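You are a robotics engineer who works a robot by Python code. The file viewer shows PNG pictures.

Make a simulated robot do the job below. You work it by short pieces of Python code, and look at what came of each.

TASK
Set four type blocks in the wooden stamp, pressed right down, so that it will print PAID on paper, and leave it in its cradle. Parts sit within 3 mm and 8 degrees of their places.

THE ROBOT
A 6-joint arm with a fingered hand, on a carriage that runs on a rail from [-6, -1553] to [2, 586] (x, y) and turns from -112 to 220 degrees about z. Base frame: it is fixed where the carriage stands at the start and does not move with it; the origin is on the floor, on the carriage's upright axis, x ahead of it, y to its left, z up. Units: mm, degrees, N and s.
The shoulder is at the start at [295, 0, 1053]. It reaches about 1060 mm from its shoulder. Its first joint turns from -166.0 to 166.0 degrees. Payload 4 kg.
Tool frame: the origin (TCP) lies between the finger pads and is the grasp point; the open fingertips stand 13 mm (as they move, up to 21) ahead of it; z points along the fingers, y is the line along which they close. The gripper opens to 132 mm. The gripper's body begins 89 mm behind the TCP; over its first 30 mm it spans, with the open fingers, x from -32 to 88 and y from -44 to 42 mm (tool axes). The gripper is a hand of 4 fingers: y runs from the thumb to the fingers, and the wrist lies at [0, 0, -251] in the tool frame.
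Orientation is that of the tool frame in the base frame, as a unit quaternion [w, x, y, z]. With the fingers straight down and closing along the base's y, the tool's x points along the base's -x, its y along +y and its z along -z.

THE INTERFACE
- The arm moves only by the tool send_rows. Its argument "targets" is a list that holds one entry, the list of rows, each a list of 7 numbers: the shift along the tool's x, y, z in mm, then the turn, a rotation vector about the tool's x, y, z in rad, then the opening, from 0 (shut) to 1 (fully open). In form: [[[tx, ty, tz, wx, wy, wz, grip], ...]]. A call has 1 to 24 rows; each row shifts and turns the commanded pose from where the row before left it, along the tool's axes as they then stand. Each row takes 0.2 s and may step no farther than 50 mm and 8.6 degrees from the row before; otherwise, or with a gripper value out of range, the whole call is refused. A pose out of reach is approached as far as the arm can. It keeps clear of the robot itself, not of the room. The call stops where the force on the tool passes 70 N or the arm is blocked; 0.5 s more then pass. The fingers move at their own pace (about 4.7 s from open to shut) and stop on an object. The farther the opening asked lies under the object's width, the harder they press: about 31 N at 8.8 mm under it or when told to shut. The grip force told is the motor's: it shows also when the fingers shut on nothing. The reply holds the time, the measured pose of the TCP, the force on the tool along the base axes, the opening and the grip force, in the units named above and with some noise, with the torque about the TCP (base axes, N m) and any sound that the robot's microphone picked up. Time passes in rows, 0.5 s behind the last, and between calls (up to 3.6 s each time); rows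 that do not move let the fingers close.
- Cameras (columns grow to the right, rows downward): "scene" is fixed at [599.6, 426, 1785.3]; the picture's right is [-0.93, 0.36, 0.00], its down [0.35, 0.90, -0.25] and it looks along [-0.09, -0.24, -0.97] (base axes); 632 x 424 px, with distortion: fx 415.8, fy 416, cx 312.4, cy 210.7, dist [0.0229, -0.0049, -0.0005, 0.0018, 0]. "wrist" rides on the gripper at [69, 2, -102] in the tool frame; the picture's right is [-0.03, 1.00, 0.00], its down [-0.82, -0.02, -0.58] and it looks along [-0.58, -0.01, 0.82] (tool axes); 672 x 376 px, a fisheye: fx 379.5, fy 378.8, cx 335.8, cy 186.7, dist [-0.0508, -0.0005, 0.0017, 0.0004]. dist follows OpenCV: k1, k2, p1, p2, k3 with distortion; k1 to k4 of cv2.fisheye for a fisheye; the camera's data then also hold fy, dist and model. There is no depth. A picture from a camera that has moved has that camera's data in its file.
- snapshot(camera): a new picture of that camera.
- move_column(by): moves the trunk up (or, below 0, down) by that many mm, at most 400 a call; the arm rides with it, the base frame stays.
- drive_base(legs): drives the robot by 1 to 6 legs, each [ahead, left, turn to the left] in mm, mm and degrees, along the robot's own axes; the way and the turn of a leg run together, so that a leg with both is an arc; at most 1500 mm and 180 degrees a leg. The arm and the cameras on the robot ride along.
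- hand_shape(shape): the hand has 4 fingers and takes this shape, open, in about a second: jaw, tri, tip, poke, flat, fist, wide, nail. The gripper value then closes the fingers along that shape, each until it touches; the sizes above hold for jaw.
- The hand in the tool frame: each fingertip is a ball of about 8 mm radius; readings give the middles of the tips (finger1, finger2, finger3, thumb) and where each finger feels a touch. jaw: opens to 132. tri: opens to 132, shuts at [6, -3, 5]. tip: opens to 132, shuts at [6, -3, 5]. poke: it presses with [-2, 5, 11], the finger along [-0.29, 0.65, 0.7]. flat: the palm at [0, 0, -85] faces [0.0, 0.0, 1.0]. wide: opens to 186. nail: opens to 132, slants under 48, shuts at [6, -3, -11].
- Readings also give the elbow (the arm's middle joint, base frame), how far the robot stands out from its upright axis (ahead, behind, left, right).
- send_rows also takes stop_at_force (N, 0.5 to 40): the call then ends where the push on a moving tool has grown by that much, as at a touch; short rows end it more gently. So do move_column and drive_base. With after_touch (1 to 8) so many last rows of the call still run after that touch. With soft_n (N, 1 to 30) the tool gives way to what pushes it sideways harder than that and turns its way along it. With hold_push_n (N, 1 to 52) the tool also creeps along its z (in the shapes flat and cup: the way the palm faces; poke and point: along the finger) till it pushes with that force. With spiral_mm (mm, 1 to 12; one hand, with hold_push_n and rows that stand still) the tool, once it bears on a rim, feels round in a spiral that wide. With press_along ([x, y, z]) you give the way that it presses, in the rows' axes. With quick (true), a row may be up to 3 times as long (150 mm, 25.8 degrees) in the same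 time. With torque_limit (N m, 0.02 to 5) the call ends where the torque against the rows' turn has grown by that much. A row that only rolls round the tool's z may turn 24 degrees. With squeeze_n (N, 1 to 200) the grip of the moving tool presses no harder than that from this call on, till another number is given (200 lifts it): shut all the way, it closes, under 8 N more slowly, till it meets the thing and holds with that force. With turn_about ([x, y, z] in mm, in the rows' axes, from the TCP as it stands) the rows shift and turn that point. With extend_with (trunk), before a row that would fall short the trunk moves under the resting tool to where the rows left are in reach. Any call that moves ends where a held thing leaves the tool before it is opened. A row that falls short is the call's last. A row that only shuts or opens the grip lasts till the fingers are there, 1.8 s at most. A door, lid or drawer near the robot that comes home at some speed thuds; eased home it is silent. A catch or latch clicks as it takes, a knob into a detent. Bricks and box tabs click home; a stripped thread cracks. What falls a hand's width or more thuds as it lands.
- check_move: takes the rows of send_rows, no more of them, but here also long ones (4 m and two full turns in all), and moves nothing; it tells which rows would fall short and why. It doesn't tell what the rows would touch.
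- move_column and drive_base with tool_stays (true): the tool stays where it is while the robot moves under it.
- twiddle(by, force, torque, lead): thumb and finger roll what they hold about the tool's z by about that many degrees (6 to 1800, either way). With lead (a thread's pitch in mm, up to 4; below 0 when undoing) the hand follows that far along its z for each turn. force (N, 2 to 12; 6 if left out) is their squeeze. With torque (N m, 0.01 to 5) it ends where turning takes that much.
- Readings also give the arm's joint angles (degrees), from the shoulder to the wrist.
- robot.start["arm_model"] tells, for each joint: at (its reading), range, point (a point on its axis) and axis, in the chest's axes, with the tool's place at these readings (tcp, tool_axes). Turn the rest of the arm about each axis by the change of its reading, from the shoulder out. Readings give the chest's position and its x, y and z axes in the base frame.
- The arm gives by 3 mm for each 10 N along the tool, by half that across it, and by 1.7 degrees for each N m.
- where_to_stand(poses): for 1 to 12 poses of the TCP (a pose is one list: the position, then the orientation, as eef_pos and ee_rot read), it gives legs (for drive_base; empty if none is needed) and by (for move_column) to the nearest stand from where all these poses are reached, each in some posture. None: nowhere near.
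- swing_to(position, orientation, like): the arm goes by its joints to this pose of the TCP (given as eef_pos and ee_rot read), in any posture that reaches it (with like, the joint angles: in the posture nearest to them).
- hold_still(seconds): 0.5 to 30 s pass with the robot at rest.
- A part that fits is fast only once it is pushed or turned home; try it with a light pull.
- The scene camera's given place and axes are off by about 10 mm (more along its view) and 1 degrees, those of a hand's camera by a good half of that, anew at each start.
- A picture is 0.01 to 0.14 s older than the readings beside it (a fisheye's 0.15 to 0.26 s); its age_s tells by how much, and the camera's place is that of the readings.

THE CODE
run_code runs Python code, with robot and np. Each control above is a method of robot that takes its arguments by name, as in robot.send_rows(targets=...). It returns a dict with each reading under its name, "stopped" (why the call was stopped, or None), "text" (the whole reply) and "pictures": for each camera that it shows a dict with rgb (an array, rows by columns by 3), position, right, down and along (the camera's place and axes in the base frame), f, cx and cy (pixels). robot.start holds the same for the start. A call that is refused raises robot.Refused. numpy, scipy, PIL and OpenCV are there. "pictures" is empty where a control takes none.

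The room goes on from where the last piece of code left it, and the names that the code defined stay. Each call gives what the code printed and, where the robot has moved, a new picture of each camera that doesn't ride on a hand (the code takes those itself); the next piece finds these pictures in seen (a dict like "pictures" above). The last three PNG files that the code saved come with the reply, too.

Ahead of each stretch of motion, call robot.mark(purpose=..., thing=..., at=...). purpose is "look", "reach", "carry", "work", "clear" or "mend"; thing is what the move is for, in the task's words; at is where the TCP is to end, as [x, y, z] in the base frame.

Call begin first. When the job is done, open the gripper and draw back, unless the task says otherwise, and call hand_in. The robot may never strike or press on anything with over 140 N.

Request:
begin()

```text
The code runs in /workdir/runs/start0.
time_s: 0.0
eef_pos: [600.6, -108.9, 1098.9]
ee_rot: [-0.001, 0.0, 1.0, 0.0]
contact_force: [-0.2, 0.5, -0.6]
torque: [-0.02, -0.01, 0.0]
width: 131.8
gripper_force: 0.0
shape: jaw
fingertips: [[18.0, 73.8, 4.8], [-17.8, 74.6, 4.8], [-18.0, -73.7, 5.1], [18.3, -74.5, 4.8]]
joint angles: [19.7, -9.7, 0.0, 125.5, 0.0, 64.2, -109.7]
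elbow: [264.8, 9.4, 1479.5]
trunk travel left (down, up): [-369.0, 260.0]
robot x, y, heading: [2.2, -1.5, 0.1]
stands out: [655.0, 300.0, 817.0, 1784.0]
chest position: [295.4, 0.4, 1053.4]
chest axes: [[1.0, 0.0, 0.0], [0.0, 1.0, 0.0], [0.0, 0.0, 1.0]]
at 0 s; pictures: scene
```

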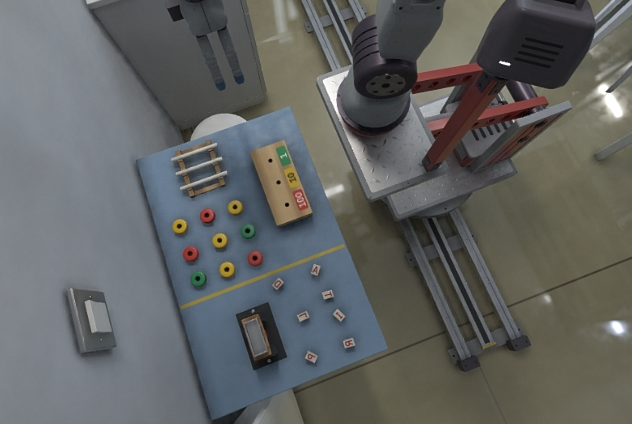

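```python
from PIL import Image
import cv2
s=robot.start
print({k:v for k,v in s.items() if k not in('pictures','text')})
p=s['pictures']['scene']
print({k:v for k,v in p.items() if k!='rgb'})
im=Image.fromarray(p['rgb']); im.crop((220,240,400,390)).resize((1260,1050),Image.BICUBIC).save('a.png')
w=robot.snapshot(camera='wrist')
print(w.keys())
pw=w['pictures']['wrist']
print({k:v for k,v in pw.items() if k!='rgb'})
Image.fromarray(pw['rgb']).resize((1344,752),Image.BICUBIC).save('w.png')
```

```text
{'stopped': None, 'time_s': 0.0, 'eef_pos': [600.6, -108.9, 1098.9], 'ee_rot': [-0.001, 0.0, 1.0, 0.0], 'contact_force': [-0.2, 0.5, -0.6], 'torque': [-0.02, -0.01, 0.0], 'width': 131.8, 'gripper_force': 0.0, 'shape': 'jaw', 'fingertips': [[18.0, 73.8, 4.8], [-17.8, 74.6, 4.8], [-18.0, -73.7, 5.1], [18.3, -74.5, 4.8]], 'joint angles': [19.7, -9.7, 0.0, 125.5, 0.0, 64.2, -109.7], 'elbow': [264.8, 9.4, 1479.5], 'trunk travel left (down, up)': [-369.0, 260.0], 'robot x, y, heading': [2.2, -1.5, 0.1], 'stands out': [655.0, 300.0, 817.0, 1784.0], 'chest position': [295.4, 0.4, 1053.4], 'chest axes': [[1.0, 0.0, 0.0], [0.0, 1.0, 0.0], [0.0, 0.0, 1.0]], 'arm_model': {'at': [19.74, -9.74, 0.0, 125.54, 0.0, 64.2, -109.74], 'range': [[-164.0, 164.0], [-84.0, 118.0], [0.0, 0.0], [2.0, 147.0], [-164.0, 164.0], [-115.0, 115.0], [-172.0, 172.0]], 'point': [[0.0, 0.0, -162.5], [0.0, 0.0, 0.0], [-20.3, 7.3, 125.4], [-30.4, 10.9, 424.7], [88.0, -31.6, 408.4], [304.6, -109.3, 297.1], [304.6, -109.3, 227.1]], 'axis': [[0.0, 0.0, -1.0], [0.3378, 0.9412, 0.0], [0.0, 0.0, 0.0], [0.3378, 0.9412, 0.0], [0.8474, -0.3042, -0.4352], [0.3378, 0.9412, -0.0001], [0.0, -0.0001, -1.0]], 'slides': [False, False, False, False, False, False, False], 'tcp': [304.6, -109.4, 45.7], 'tool_axes': [[-1.0, 0.0, 0.0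], [0.0, 1.0, -0.0001], [0.0, -0.0001, -1.0]]}}
{'position': array([ 599.6,  426. , 1785.3]), 'right': array([-0.9318,  0.363 ,  0.    ]), 'down': array([ 0.3512,  0.9016, -0.2525]), 'along': array([-0.0917, -0.2353, -0.9676]), 'f': 415.8, 'cx': 312.4, 'cy': 210.7, 'fy': 416.0, 'dist': array([ 0.0229, -0.0049, -0.0005,  0.0018,  0.    ]), 'model': 'radial', 'age_s': 0.122}
dict_keys(['stopped', 'text', 'taken', 'pictures'])
{'position': array([ 529.6, -106.9, 1200.7]), 'right': array([ 2.450e-02,  9.997e-01, -3.000e-04]), 'down': array([ 0.8166, -0.0198,  0.577 ]), 'along': array([ 0.5768, -0.0143, -0.8167]), 'f': 379.5, 'cx': 335.8, 'cy': 186.7, 'fy': 378.8, 'dist': array([-0.0508, -0.0005,  0.0017,  0.0004]), 'model': 'fisheye', 'age_s': 0.202}
at 0 s; pictures: a.png, w.png
```

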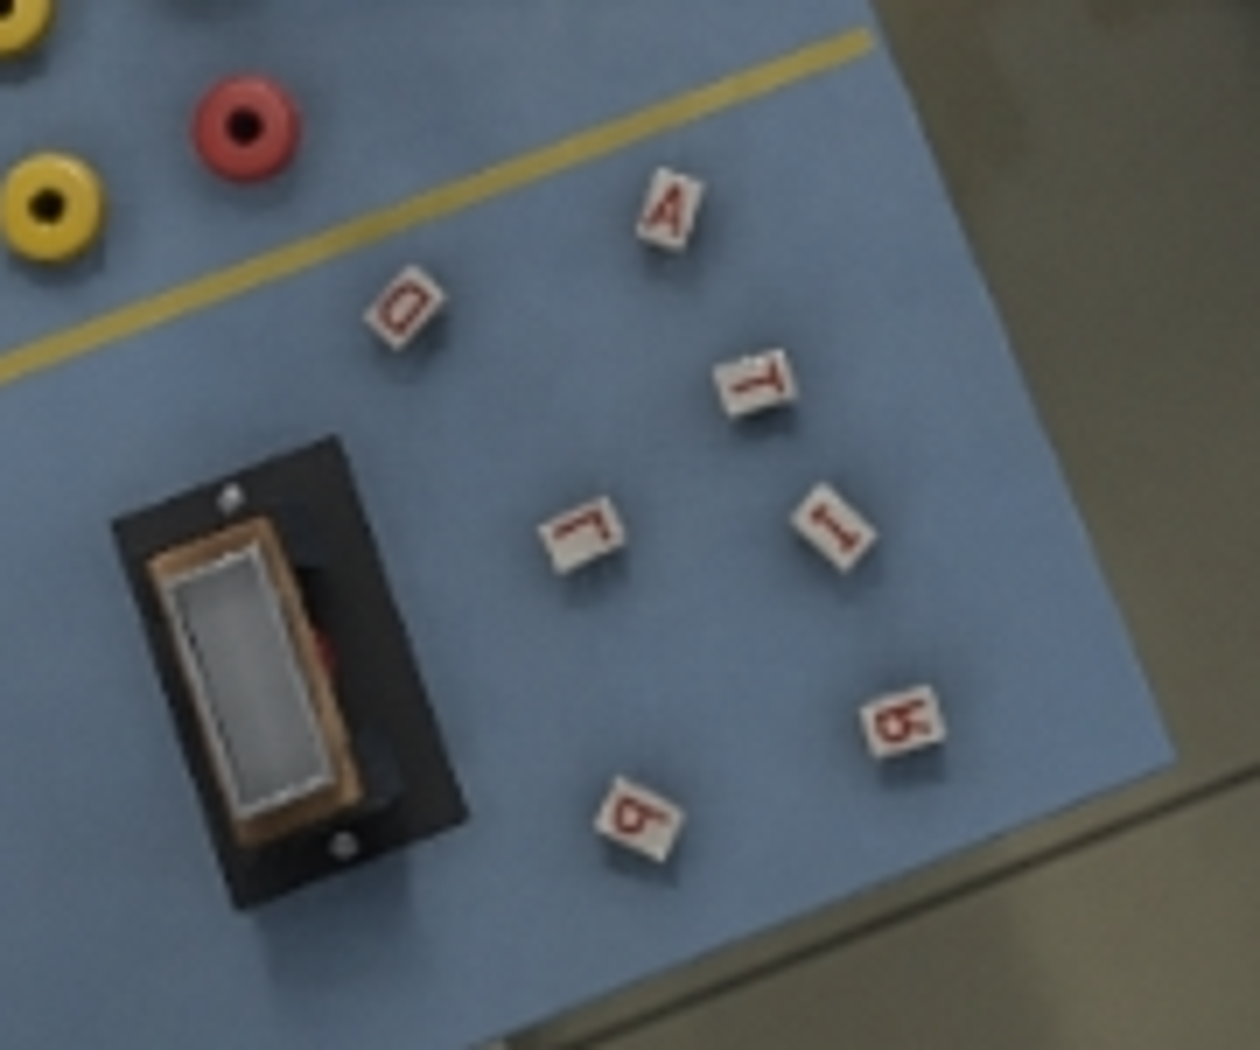

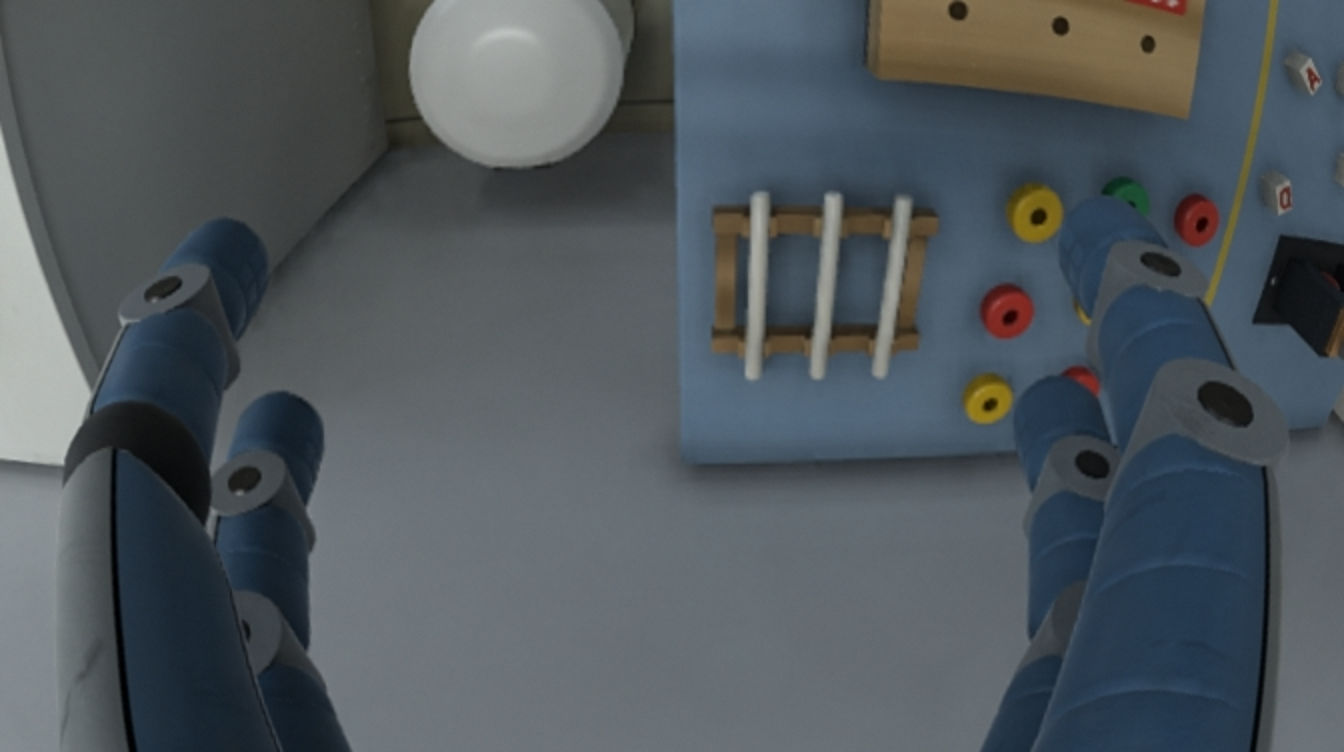

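```python
from scipy.spatial.transform import Rotation as Rot
def K(p): return np.array([[p['f'],0,p['cx']],[0,p['fy'],p['cy']],[0,0,1.]])
def Rc(p): return np.array([p['right'],p['down'],p['along']]).T
def ray(p,uv):
    a=np.array(uv,float).reshape(1,1,2)
    if p['model']=='fisheye': n=cv2.fisheye.undistortPoints(a,K(p),np.array(p['dist'],float))
    else: n=cv2.undistortPoints(a,K(p),np.array(p['dist'],float))
    d=Rc(p)@np.array([n[0,0,0],n[0,0,1],1.]); return d/np.linalg.norm(d)
def proj(p,X):
    X=np.atleast_2d(np.array(X,float)); c=(X-p['position'])@Rc(p)
    if p['model']=='fisheye':
        r=np.hypot(c[:,0],c[:,1])+1e-9; th=np.arctan2(r,c[:,2]); k=p['dist']
        td=th*(1+k[0]*th**2+k[1]*th**4+k[2]*th**6+k[3]*th**8)
        return np.stack([p['f']*td*c[:,0]/r+p['cx'],p['fy']*td*c[:,1]/r+p['cy']],1)
    return cv2.projectPoints(c.reshape(-1,1,3),np.zeros(3),np.zeros(3),K(p),np.array(p['dist'],float))[0].reshape(-1,2)
def onz(p,uv,z):
    d=ray(p,uv); return p['position']+d*(z-p['position'][2])/d[2]
def tri(obs):
    A=np.zeros((3,3));b=np.zeros(3)
    for p,uv in obs:
        d=ray(p,uv);M=np.eye(3)-np.outer(d,d);A+=M;b+=M@p['position']
    X=np.linalg.solve(A,b)
    return X,[np.linalg.norm(np.cross(X-p['position'],ray(p,uv))) for p,uv in obs]
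def snap(cam,n=6):
    ps=[robot.snapshot(camera=cam)['pictures'][cam] for i in range(n)]
    q=dict(ps[-1]); q['rgb']=np.mean([x['rgb'].astype(float) for x in ps],0).round().astype(np.uint8)
    for k in('position','right','down','along'): q[k]=np.mean([x[k] for x in ps],0)
    return q
def ortho(p,cx,cy,z,half=(60,60),res=8):
    # picture: up = +x, left = +y
    xs=cx+half[0]-np.arange(int(2*half[0]*res))/res; ys=cy+half[1]-np.arange(int(2*half[1]*res))/res
    X,Y=np.meshgrid(xs,ys,indexing='ij'); P=np.stack([X.ravel(),Y.ravel(),np.full(X.size,z)],1)
    uv=proj(p,P).reshape(X.shape+(2,)).astype(np.float32)
    return cv2.remap(p['rgb'],uv[...,0],uv[...,1],cv2.INTER_CUBIC)
np.set_printoptions(precision=2,suppress=True)
S0=snap('scene',12); W0=snap('wrist',6)
for nm,a,b in [('yel',(235.5,207),(1039/2,216/2)),('red',(207.5,215.5),(1009/2,316/2)),('yel2',(180,226.3),(990/2,404/2)),('red2',(254.5,257.8),(1202/2,223/2)),('A',(220+670/7-.5,240+209/7-.5),(1311/2,77/2)),('D',(220+405/7-.5,240+308/7-.5),(1285/2,198/2)),('corner',(137,160),(683/2,462/2))]:
    print(nm,tri([(S0,a),(W0,b)]))
Image.fromarray(S0['rgb']).crop((220,240,400,390)).resize((1260,1050),Image.LANCZOS).save('a.png')
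Image.fromarray(S0['rgb']).resize((1264,848),Image.LANCZOS).save('b.png')
```

```text
yel (array([684.19, 111.14, 815.43]), [np.float64(7.167199428567386), np.float64(7.1671994285675975)])
red (array([754.14, 105.36, 814.96]), [np.float64(7.98225298550069), np.float64(7.982252985500568)])
yel2 (array([822.78, 106.77, 817.16]), [np.float64(8.259091295668926), np.float64(8.259091295668583)])
red2 (array([680.43, 245.68, 816.75]), [np.float64(5.342115707569419), np.float64(5.34211570756943)])
A (array([557.89, 323.91, 821.82]), [np.float64(4.86164683881886), np.float64(4.861646838819063)])
D (array([650.59, 321.91, 822.87]), [np.float64(5.16806825657969), np.float64(5.168068256579547)])
corner (array([ 875.16, -101.95,  806.47]), [np.float64(8.731138103688068), np.float64(8.73113810368813)])
at 0 s; pictures: a.png, b.png
```

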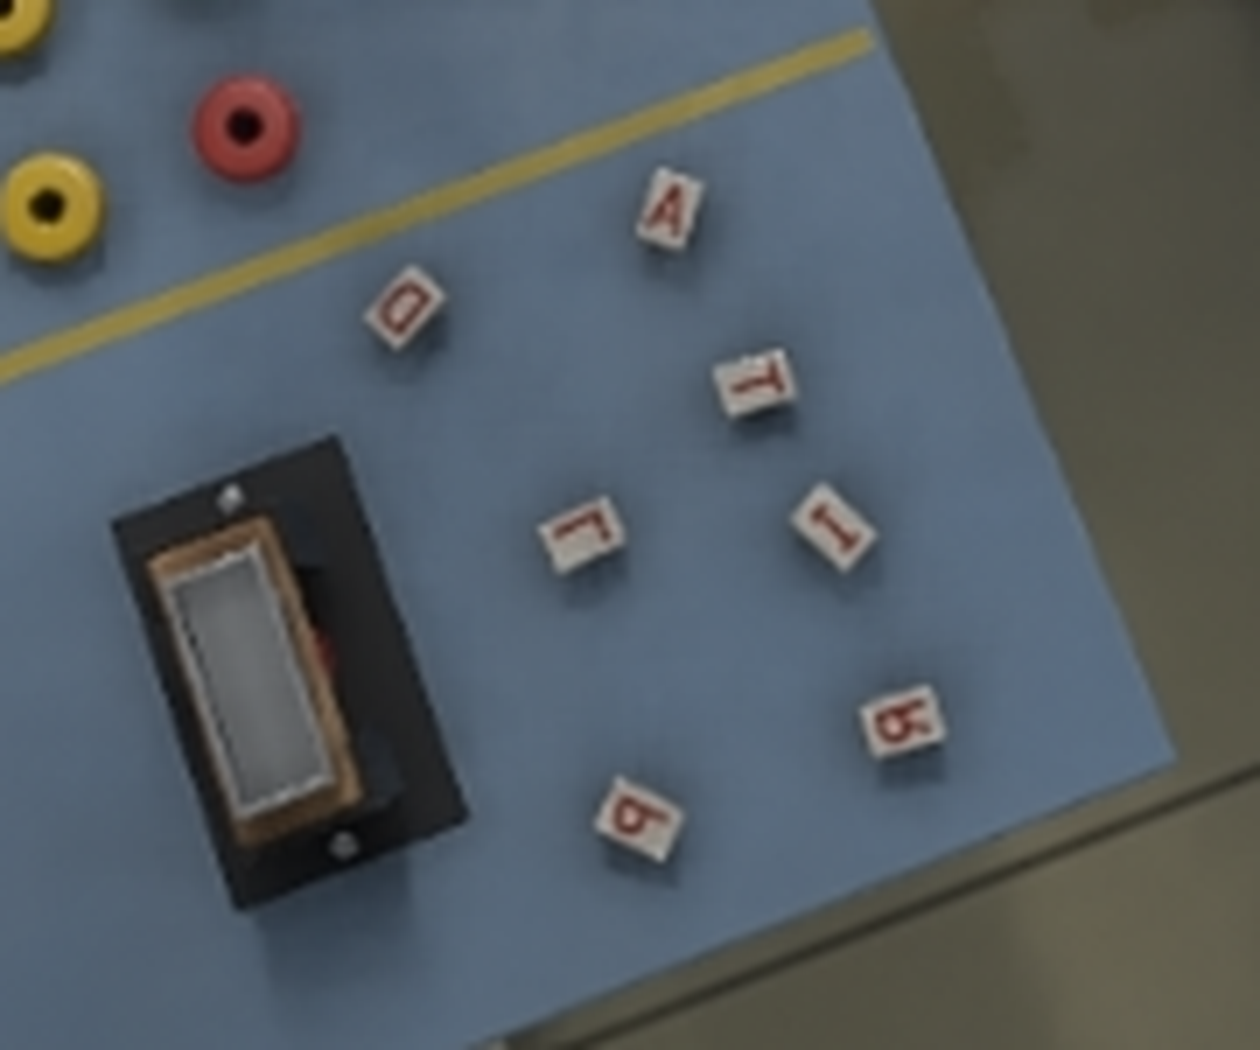

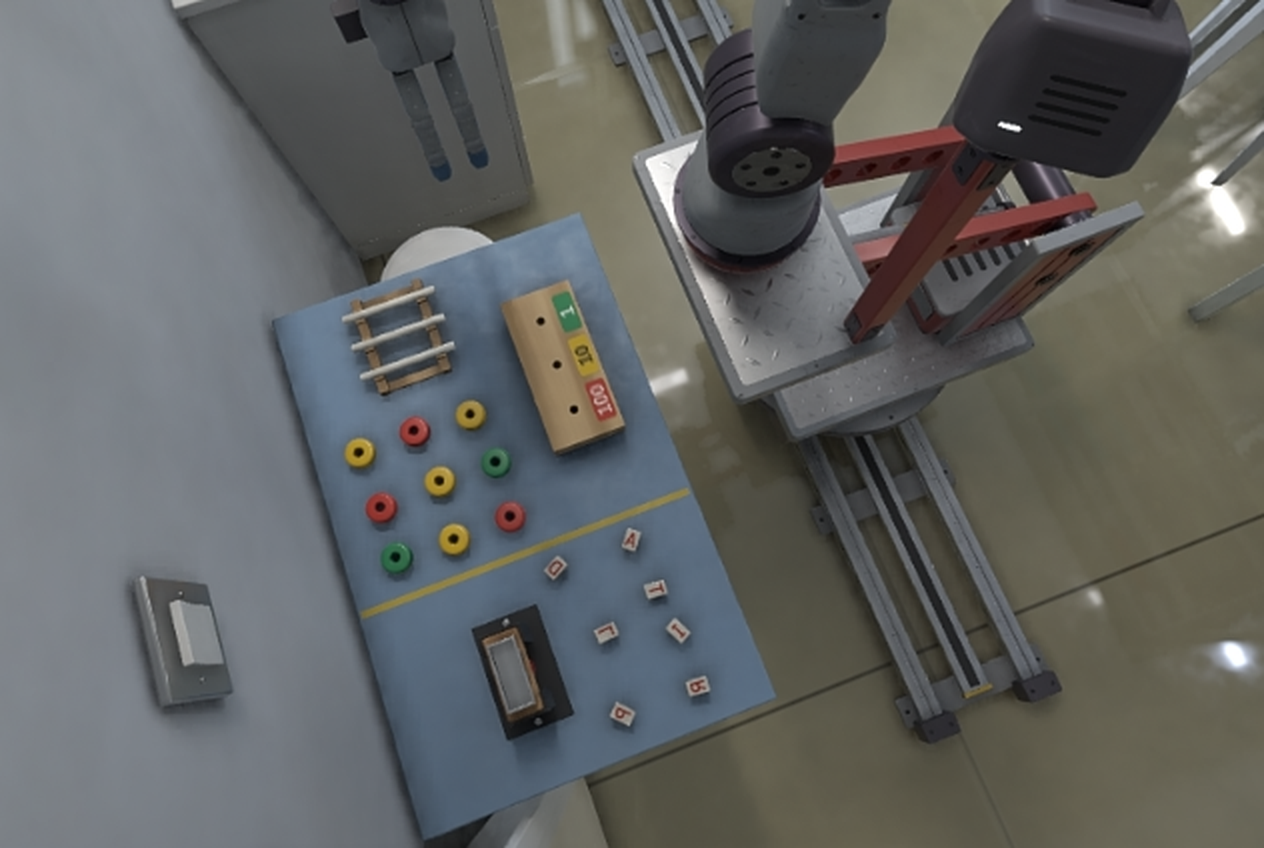

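```python
o=ortho(S0,640,420,825,half=(160,160),res=4)
Image.fromarray(o).save('a.png')
def cr(u,v): return (220+u/7-.5,240+v/7-.5)
B0={'A':cr(670,209),'D':cr(405,308),'T':cr(755,384),'L':cr(581,535),'I':cr(833,527),'R':cr(903,722),'P':cr(640,818)}
for k,v in B0.items(): print(k,onz(S0,v,825))
for z in (825,860,900):
  print(z,[onz(S0,cr(*v),z) for v in [(163,578),(257,543),(335,781),(243,817)]])
print([onz(S0,cr(*v),805) for v in [(112,522),(337,435),(468,820),(240,911)]])
print([onz(S0,(v[0]/2,v[1]/2),800) for v in [(273,320),(580,214),(774,696),(425,838)]])
Image.fromarray(W0['rgb']).crop((572,0,672,200)).resize((600,1200),Image.LANCZOS).save('b.png')
```

```text
A [553.21 324.76 825.  ]
D [645.45 323.33 825.  ]
T [548.16 387.23 825.  ]
L [617.59 410.97 825.  ]
I [541.61 437.83 825.  ]
R [543.6  500.62 825.  ]
P [630.97 497.25 825.  ]
825 [array([746.34, 375.01, 825.  ]), array([714.9 , 375.72, 825.  ]), array([715.94, 452.49, 825.  ]), array([746.25, 452.06, 825.  ])]
860 [array([740.99, 376.87, 860.  ]), array([710.7 , 377.56, 860.  ]), array([711.7 , 451.52, 860.  ]), array([740.9 , 451.11, 860.  ])]
900 [array([734.88, 378.99, 900.  ]), array([705.9 , 379.65, 900.  ]), array([706.85, 450.42, 900.  ]), array([734.8 , 450.02, 900.  ])]
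[array([759.22, 351.2 , 805.  ]), array([681.41, 351.81, 805.  ]), array([682.87, 479.46, 805.  ]), array([759.4 , 478.68, 805.  ])]
[array([872.02, -97.75, 800.  ]), array([459.26, -95.91, 800.  ]), array([465.94, 544.28, 800.  ]), array([875.82, 540.44, 800.  ])]
at 0 s; pictures: a.png, b.png
```

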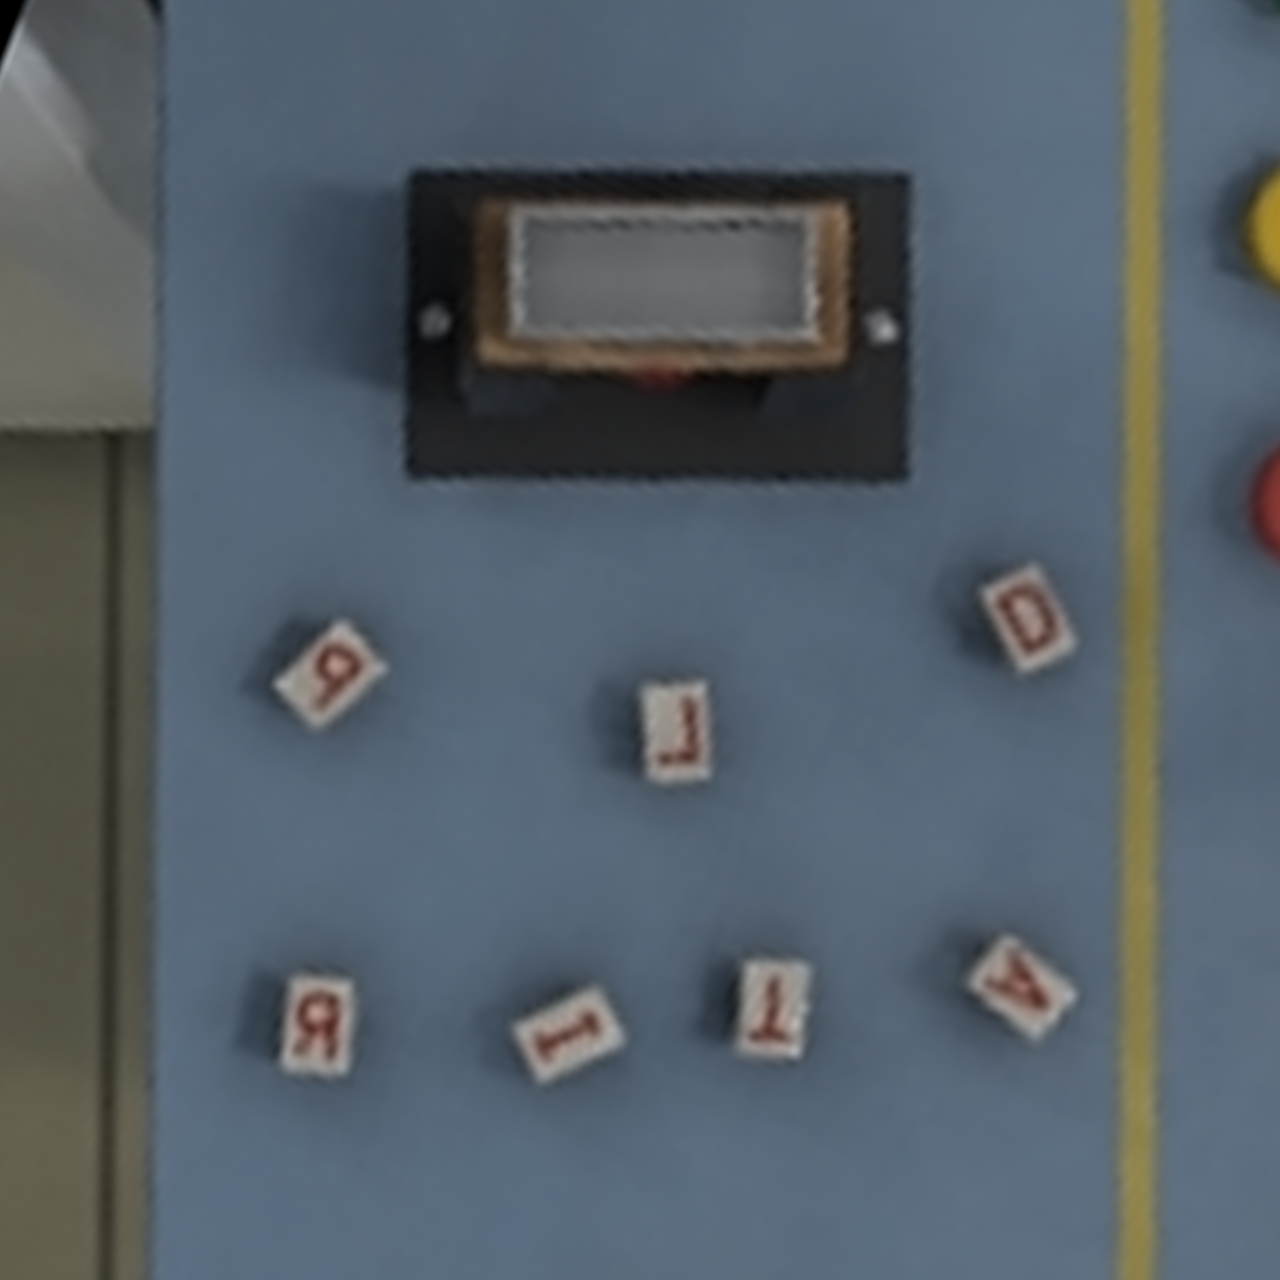

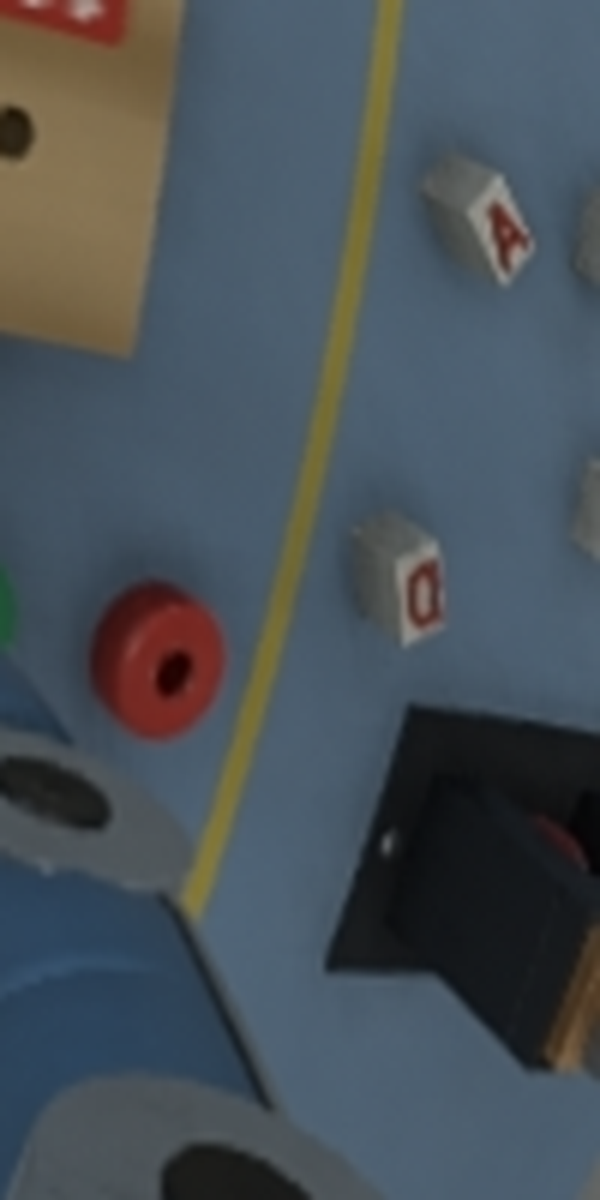

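```python
def Rq(q): return Rot.from_quat([q[1],q[2],q[3],q[0]])
def Ryaw(psi): return Rot.from_euler('z',psi,degrees=True)*Rot.from_matrix(np.diag([-1.,1,-1]))
def yaw_of(R):
    m=R.as_matrix(); return np.degrees(np.arctan2(-m[1,0],-m[0,0]))
cmd={'p':np.array([600.3,-109.0,1099.0]),'R':Ryaw(0),'g':1.0}
LOG=[]
def show(r):
    LOG.append(r)
    print({k:v for k,v in r.items() if k not in('pictures','text','chest axes','stands out','elbow','trunk travel left (down, up)','robot x, y, heading','chest position')}, 'yaw %.2f'%yaw_of(Rq(r['ee_rot'])))
def rows_for(poses):
    p,R=cmd['p'].copy(),cmd['R']; rows=[]
    for (q,Q,g) in poses:
        rows.append([*map(float,R.inv().apply(q-p)),*map(float,(R.inv()*Q).as_rotvec()),float(g)]); p,R=np.array(q,float),Q
    return rows
def line(p1,R1,g1,n=None,step=35,astep=7.5,p0=None,R0=None,g0=None,ease=True):
    p0=cmd['p'] if p0 is None else np.array(p0,float); R0=cmd['R'] if R0 is None else R0; g0=cmd['g'] if g0 is None else g0
    p1=np.array(p1,float); rv=(R0.inv()*R1).as_rotvec()
    k=1.3 if ease else 1
    if n is None: n=int(max(1,np.ceil(k*np.linalg.norm(p1-p0)/step),np.ceil(k*np.degrees(np.linalg.norm(rv))/astep)))
    out=[]
    for i in range(1,n+1):
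        t=i/n; s=(0.5*t+0.5*(1-np.cos(np.pi*t))/2) if ease else t
        out.append((p0+(p1-p0)*s,R0*Rot.from_rotvec(rv*s),g1))
    return out
def run(poses,**kw):
    r=robot.send_rows(targets=[rows_for(poses)],**kw)
    cmd['p'],cmd['R'],cmd['g']=np.array(poses[-1][0],float),poses[-1][1],poses[-1][2]
    show(r)
    if r['stopped'] or 'hold_push_n' in kw or 'soft_n' in kw: print('TEXT',r['text'])
    return r
VIEWS={'W0':W0}
def look(name,n=6):
    v=snap('wrist',n); VIEWS[name]=v; v['cmd']=(cmd['p'].copy(),cmd['R']); v['r']=LOG[-1]
    Image.fromarray(v['rgb']).resize((1344,752),Image.BICUBIC).save('w.png'); return v
robot.mark(purpose='reach',thing='type block P',at=[631,497,825])
r=robot.hand_shape(shape='tip'); show(r)
r=run(line([608,270,1010],Ryaw(25),0.6,step=45))
v=look('V1'); print(v['position'],v['along'])
print(robot.snapshot(camera='wrist')['text'])
```

```text
{'stopped': None, 'time_s': 0.9, 'eef_pos': [600.5, -108.9, 1098.9], 'ee_rot': [-0.001, 0.0, 1.0, 0.0], 'contact_force': [-0.1, 0.1, 0.8], 'torque': [-0.02, 0.01, -0.01], 'width': 131.8, 'gripper_force': 0.1, 'shape': 'tip', 'fingertips': [[18.0, 73.8, 4.8], [-17.8, 74.6, 4.8], [-18.0, -73.7, 5.1], [18.3, -74.5, 4.8]], 'joint angles': [19.7, -9.7, 0.0, 125.5, 0.0, 64.2, -109.7]} yaw -0.00
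{'stopped': None, 'time_s': 3.8, 'eef_pos': [606.7, 269.3, 1009.5], 'ee_rot': [-0.001, -0.217, 0.976, -0.001], 'contact_force': [-0.5, 0.1, 0.2], 'torque': [0.03, 0.0, 0.01], 'width': 78.3, 'gripper_force': 0.2, 'shape': 'tip', 'fingertips': [[17.8, 47.1, 4.9], [-18.4, 46.9, 4.7], [-17.7, -46.8, 5.1], [18.4, -48.3, 4.8]], 'joint angles': [-40.7, 7.7, 0.0, 121.6, 0.1, 50.9, -74.4], "joints allow a turn about the tool's z of": [240.0, -90.0]} yaw 25.07
[ 543.8  242.1 1111.9] [ 0.53  0.23 -0.82]
taken
at 4 s; pictures: scene, w.png
```

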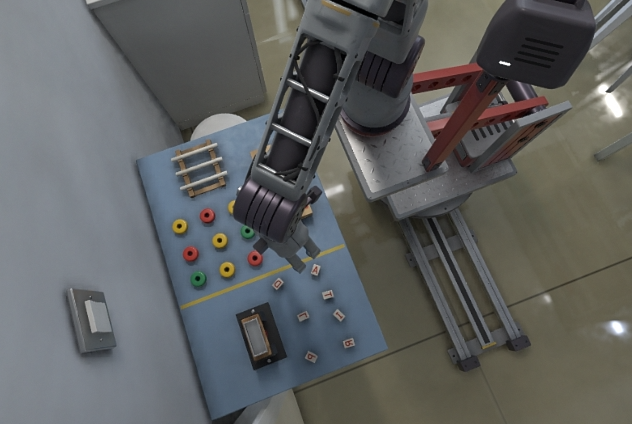

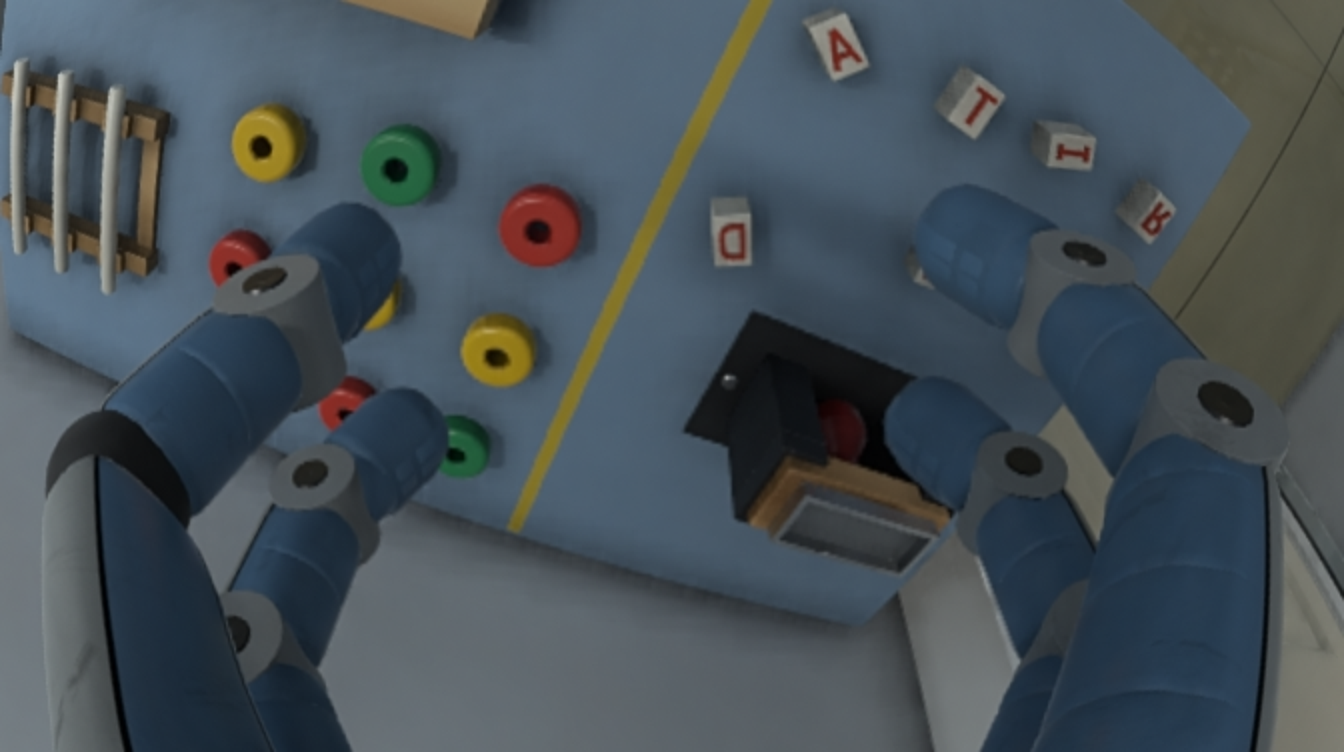

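```python
from PIL import ImageDraw
def zoom(v,box,k=8,name='a.png',gain=1.0,pts=None,segs=None,grid=True,gamma=1.0):
    x0,y0,x1,y1=box
    a=np.clip(255*(v['rgb'].astype(float)/255*gain)**gamma,0,255).astype(np.uint8)
    im=Image.fromarray(a).crop(box).resize(((x1-x0)*k,(y1-y0)*k),Image.BICUBIC); d=ImageDraw.Draw(im)
    f=lambda u,w:((u-x0+.5)*k,(w-y0+.5)*k)
    if grid:
        for u in range((x0//10+1)*10,x1,10): X=f(u,0)[0]; d.line([(X,0),(X,8)],fill='yellow'); d.text((X-8,9),str(u),fill='yellow')
        for w in range((y0//10+1)*10,y1,10): Y=f(0,w)[1]; d.line([(0,Y),(8,Y)],fill='yellow'); d.text((10,Y-5),str(w),fill='yellow')
    if pts is not None:
        for u,w in pts: X,Y=f(u,w); d.ellipse([X-2,Y-2,X+2,Y+2],fill='lime')
    if segs is not None:
        for sg in segs: d.line([f(*q) for q in sg],fill='lime',width=1)
    if name: im.save(name)
    return im
V1=look('V1',16)
zoom(V1,(335,150,485,300),8,'a.png',1.5)
zoom(V1,(390,0,600,130),6,'b.png',1.3)
zoom(V1,(340,85,400,145),14,'c.png',1.3)
```

```text
at 4 s; pictures: a.png, b.png, c.png
```

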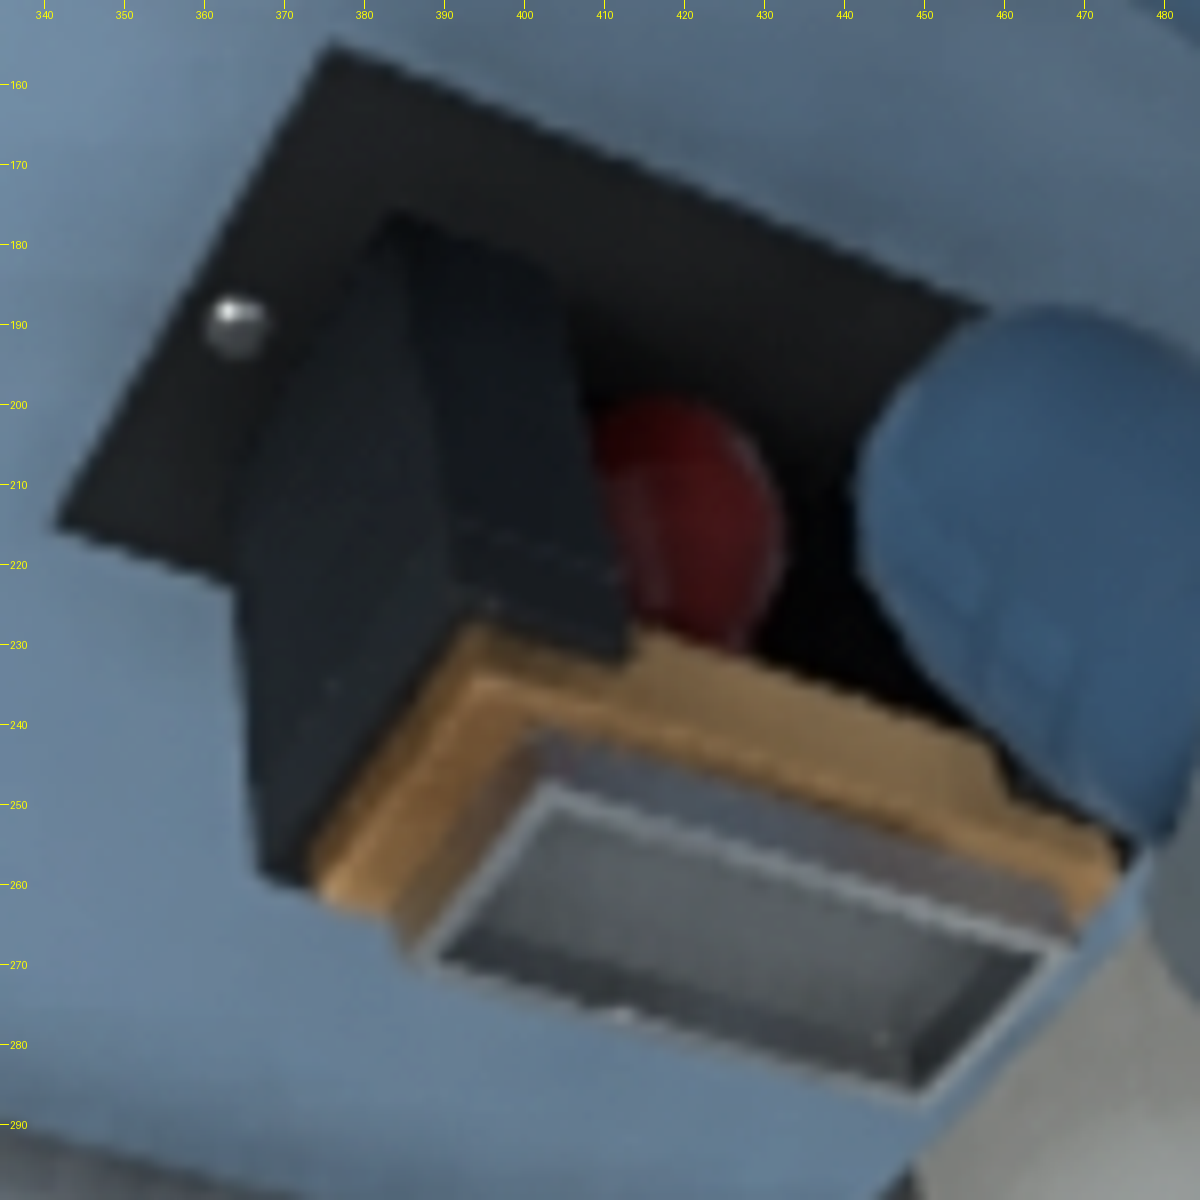

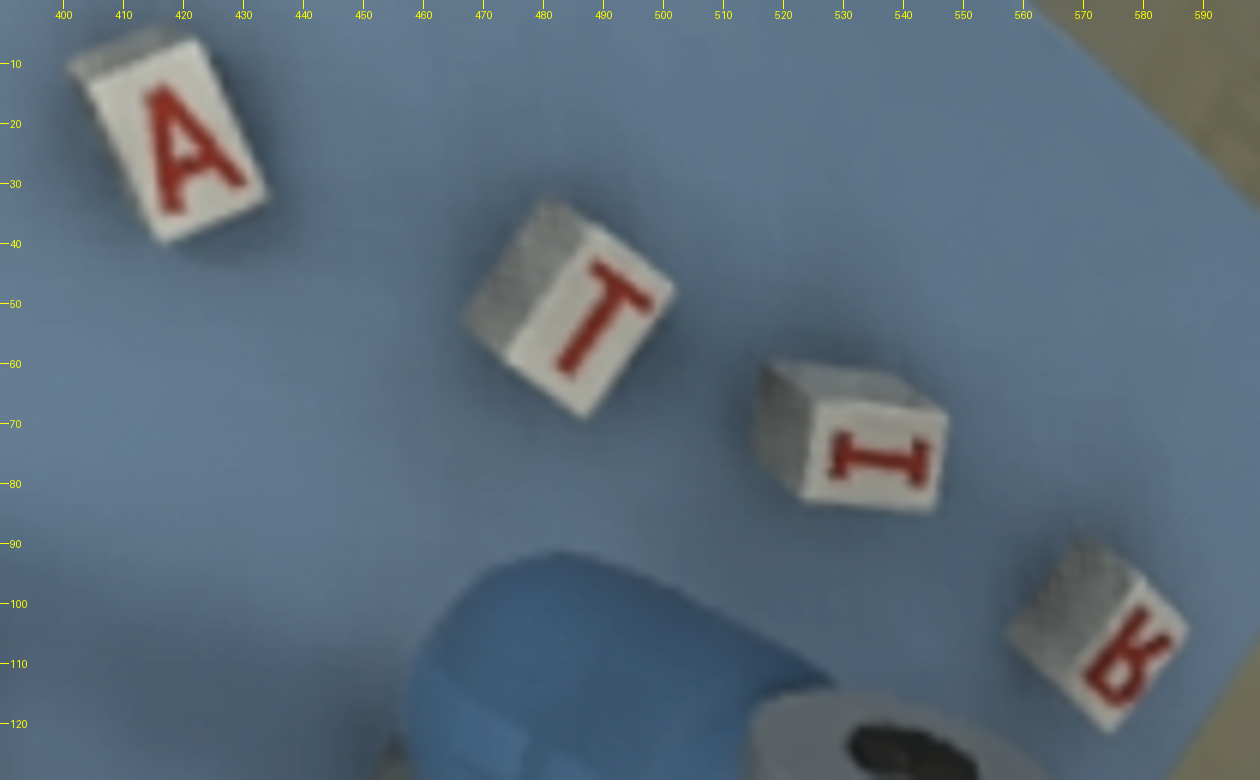

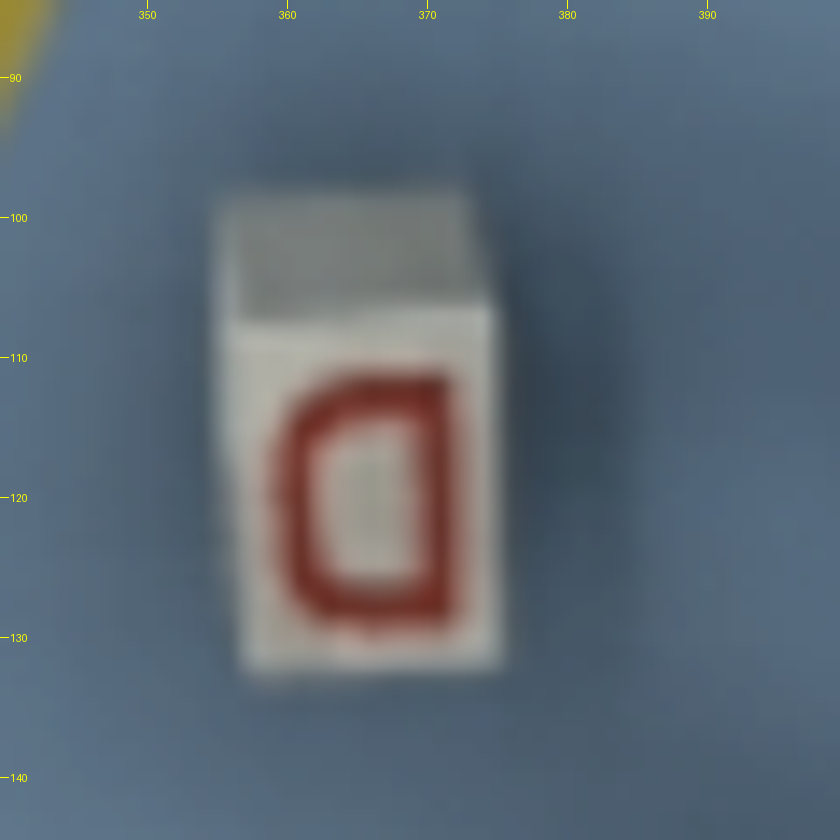

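```python
from scipy.optimize import least_squares
VIEWS['S0']=S0
def zp(box,k): return lambda X,Y:(box[0]+X/k-.5,box[1]+Y/k-.5)
def darkc(v,uv,r=5):
    g=v['rgb'].astype(float).max(2); u,w=uv
    for it in range(4):
        yy,xx=np.mgrid[int(w)-r-1:int(w)+r+3,int(u)-r-1:int(u)+r+3]; m=np.hypot(xx-u,yy-w)<=r
        G=g[yy,xx]; lo=G[m].min(); hi=np.percentile(G[m],80); W=np.clip((lo+hi)/2-G,0,None)*m
        u,w=(W*xx).sum()/W.sum(),(W*yy).sum()/W.sum()
    return (u,w)
OBS=[]
def add(n,view,uv,s=0.5): OBS.append((n,view,np.array(uv,float),s))
h=lambda X,Y:(X/2-.5,Y/2-.5)
for n,s_,w0,v1 in [('y1',(470,414),(1039,216),(261,147)),('g1',(495,462),None,(394,170)),('r2',(509,516),(1202,223),(538,231)),('y3',(453,539),None,(496,357)),('g2',(395,557),None,(455,454)),('r1',(414,431),(1009,316),None),('y2',(359,452),(990,404),None),('h1',(541,321),(958,11),None),('h2',(557,365),(1060,26),None),('h3',(574,409),(1148,44),None)]:
    add(n,'S0',darkc(S0,h(*s_),4))
    if w0: add(n,'W0',darkc(W0,h(*w0),5) if n!='h1' else h(*w0),0.8)
    if v1: add(n,'V1',darkc(V1,h(*v1),8 if n!='g2' else 6),0.8)
a=zp((335,150),8); b=zp((390,0),6); c=zp((340,85),14)
for n,s_,v1 in [('rim_fr',(163,578),(420,965)),('rim_nr',(257,543),(546,792)),('rim_nl',(335,781),(1060,946)),('rim_fl',(243,817),(920,1101)),('pl_nr',(337,435),(331,40)),('pl_fr',(112,522),(53,527)),('scr_r',(231,497),(238,327))]:
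    add(n,'S0',cr(*s_),0.7); add(n,'V1',a(*v1),0.7)
wz=zp((572,0),6)
add('pl_nr','W0',wz(409,704),.8); add('pl_fr','W0',wz(326,970),.8)
for n,q in [('A',[(88,82),(195,38),(269,198),(161,245)]),('T',[(597,222),(678,289),(584,420),(505,356)]),('I',[(817,400),(948,412),(936,512),(803,499)]),('R',[(1139,575),(1190,630),(1110,734),(1065,684)])]:
    add(n,'V1',b(*np.mean(q,0))); add(n,'S0',B0[n])
add('D','V1',c(*np.mean([(230,325),(496,305),(503,668),(243,680)],0))); add('D','S0',B0['D'])
add('A','W0',wz(503,229)); add('D','W0',wz(420,592))
add('c_nl','S0',h(774,696),.8); add('c_nl','V1',h(1251,124),.8)
add('c_fl','S0',h(425,838),.8); add('c_fl','V1',h(859,625),.8)
add('c_fr','S0',h(273,320),.8); add('c_fr','W0',h(683,462),.8)
CAL=np.zeros(12)
def corr(v,cal=None):
    cal=CAL if cal is None else cal
    c=cal[:6] if v['model']=='fisheye' else cal[6:]
    R=Rc(v); U,_,Vt=np.linalg.svd(R); R=U@Vt
    q=dict(v); q['position']=v['position']+R@c[:3]; R2=R@Rot.from_rotvec(np.radians(c[3:6])).as_matrix()
    q['right'],q['down'],q['along']=R2.T; return q
def bundle(extra=None,verbose=True):
    names=sorted({o[0] for o in OBS if sum(p[0]==o[0] for p in OBS)>1})
    X0=np.array([tri([(corr(VIEWS[o[1]]),o[2]) for o in OBS if o[0]==n])[0] for n in names])
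    ob=[o for o in OBS if o[0] in names]
    def res(x):
        cal=x[:12]; P=dict(zip(names,x[12:].reshape(-1,3))); vs={k:corr(VIEWS[k],cal) for k in {o[1] for o in ob}}
        r=[(proj(vs[o[1]],P[o[0]])[0]-o[2])/o[3] for o in ob]
        r.append(cal/np.array([3,3,4,.4,.4,.4,6,6,10,.7,.7,.7]))
        for grp in (['A','T','I','R','D','P','L'],['y1','g1','r2','y3','g2','r1','y2'],['rim_fr','rim_nr','rim_nl','rim_fl'],['c_nl','c_fl','c_fr']):
            z=np.array([P[n][2] for n in grp if n in P]); r.append((z-z.mean())/0.3)
        if extra: r.append(extra(cal,P))
        return np.concatenate(r)
    s=least_squares(res,np.r_[CAL,X0.ravel()],loss='soft_l1')
    cov=np.linalg.inv(s.jac.T@s.jac); sd=np.sqrt(np.diag(cov))
    print('cal',s.x[:12],'\nsd',sd[:12],'cost',s.cost)
    P=dict(zip(names,s.x[12:].reshape(-1,3)))
    if verbose:
        for i,n in enumerate(names): print(n,P[n],sd[12+3*i:15+3*i],[(o[1],np.round(s.fun[2*j:2*j+2]*o[3],1).tolist()) for j,o in enumerate(ob) if o[0]==n])
    return s.x[:12],P
CAL,PT=bundle()
```

```text
cal [  0.88  -1.88  -0.23  -0.34   0.04   0.07  -3.37  -1.24 -15.77   0.02
  -0.37  -0.13] 
sd [2.66 3.61 3.87 0.29 0.21 0.17 5.68 5.21 6.54 0.33 0.34 0.24] cost 6.498347206933343
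A [562.24 321.62 823.21] [3.88 3.06 4.57] [('V1', [0.1, 0.0]), ('S0', [-0.2, -0.1]), ('W0', [-0.2, -0.1])]
D [655.93 320.22 823.15] [4.47 3.37 4.57] [('V1', [0.0, -0.1]), ('S0', [-0.1, -0.2]), ('W0', [0.2, 0.2])]
I [549.44 437.13 823.2 ] [3.83 3.51 4.57] [('V1', [-0.1, 0.0]), ('S0', [0.1, 0.0])]
R [551.27 501.23 823.21] [3.88 3.86 4.57] [('V1', [-0.1, -0.0]), ('S0', [0.2, 0.1])]
T [556.2  385.18 823.18] [3.85 3.29 4.57] [('V1', [0.0, 0.1]), ('S0', [0.1, -0.2])]
c_fl [889.35 540.14 803.98] [6.31 5.25 4.89] [('S0', [-0.3, -0.2]), ('V1', [0.2, 0.0])]
c_fr [ 887.43 -107.17  803.98] [6.2  4.   4.88] [('S0', [0.2, -0.2]), ('W0', [0.1, 0.2])]
c_nl [472.38 543.55 804.01] [3.72 4.05 4.88] [('S0', [0.8, 0.1]), ('V1', [-0.4, 0.1])]
g1 [681.28 175.18 818.91] [4.58 3.24 4.41] [('S0', [-0.0, 0.1]), ('V1', [-0.0, -0.0])]
g2 [826.63 241.05 818.9 ] [5.62 3.79 4.41] [('S0', [0.1, -0.0]), ('V1', [-0.1, 0.1])]
h1 [570.15  32.79 840.07] [4.14 2.85 4.88] [('S0', [-0.1, 0.0]), ('W0', [0.0, -0.1])]
h2 [570.44  93.21 838.97] [4.09 2.88 4.74] [('S0', [0.1, -0.0]), ('W0', [-0.0, 0.1])]
h3 [570.64 153.57 838.25] [4.06 2.94 4.68] [('S0', [-0.0, 0.0]), ('W0', [0.0, -0.0])]
pl_fr [771.84 349.61 805.76] [5.3  3.91 4.89] [('S0', [-0.2, 0.0]), ('V1', [0.0, -0.1]), ('W0', [0.2, 0.1])]
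pl_nr [692.6  350.06 803.66] [4.81 3.67 4.98] [('S0', [-0.0, 0.1]), ('V1', [-0.1, 0.1]), ('W0', [0.1, -0.2])]
r1 [761.41 102.29 818.92] [5.15 3.52 4.41] [('S0', [-0.0, 0.1]), ('W0', [-0.1, -0.1])]
r2 [686.25 243.35 818.91] [4.59 3.32 4.41] [('S0', [-0.1, -0.1]), ('W0', [-0.1, -0.1]), ('V1', [0.1, 0.1])]
rim_fl [747.23 449.62 893.34] [4.95 4.15 4.34] [('S0', [-0.2, -0.4]), ('V1', [0.2, 0.1])]
rim_fr [746.74 380.13 893.39] [4.93 3.87 4.35] [('S0', [0.7, 1.0]), ('V1', [-0.4, -0.1])]
rim_nl [718.56 449.29 893.32] [4.75 4.09 4.34] [('S0', [-0.3, -0.7]), ('V1', [0.3, 0.2])]
rim_nr [718.23 379.42 893.41] [4.69 3.74 4.34] [('S0', [-0.1, 0.7]), ('V1', [-0.1, -0.3])]
scr_r [731.52 356.53 808.56] [5.14 3.84 5.24] [('S0', [-0.0, -0.0]), ('V1', [0.0, -0.0])]
y1 [691.1  108.09 818.9 ] [4.64 3.24 4.4 ] [('S0', [-0.0, 0.2]), ('W0', [0.1, 0.1]), ('V1', [-0.2, -0.2])]
y2 [831.66 104.15 818.9 ] [5.6  3.76 4.41] [('S0', [-0.1, -0.0]), ('W0', [0.1, -0.1])]
y3 [756.6  245.17 818.9 ] [5.09 3.56 4.41] [('S0', [0.0, -0.0]), ('V1', [0.0, 0.0])]
at 4 s; pictures: none, as the robot has not moved
```

```python
robot.mark(purpose='reach',thing='type block P',at=[627,485,823])
r=run(line([612,355,965],Ryaw(28),0.31,step=30))
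V2=look('V2',16)
print(proj(corr(V2),[[640,497,823],PT['rim_fl'],PT['rim_fr'],PT['rim_nl'],PT['rim_nr'],PT['D']]))
zoom(V2,(250,190,410,330),8,'a.png',1.5)
```

```text
{'stopped': None, 'time_s': 5.3, 'eef_pos': [611.0, 356.1, 964.6], 'ee_rot': [-0.001, -0.24, 0.971, -0.002], 'contact_force': [-1.2, -0.9, -0.4], 'torque': [0.05, 0.02, -0.02], 'width': 38.0, 'gripper_force': 0.1, 'shape': 'tip', 'fingertips': [[18.0, 25.4, 4.1], [-18.2, 25.1, 5.1], [-17.6, -24.8, 4.2], [18.1, -27.0, 5.1]], 'joint angles': [-48.3, 18.7, 0.0, 114.0, -0.1, 47.6, -69.5], "joints allow a turn about the tool's z of": [240.0, -100.0]} yaw 27.77
[[475.72 171.61]
 [366.25 304.73]
 [280.36 278.22]
 [385.7  283.08]
 [294.45 253.09]
 [260.13  94.22]]
at 5 s; pictures: scene, w.png, a.png
```

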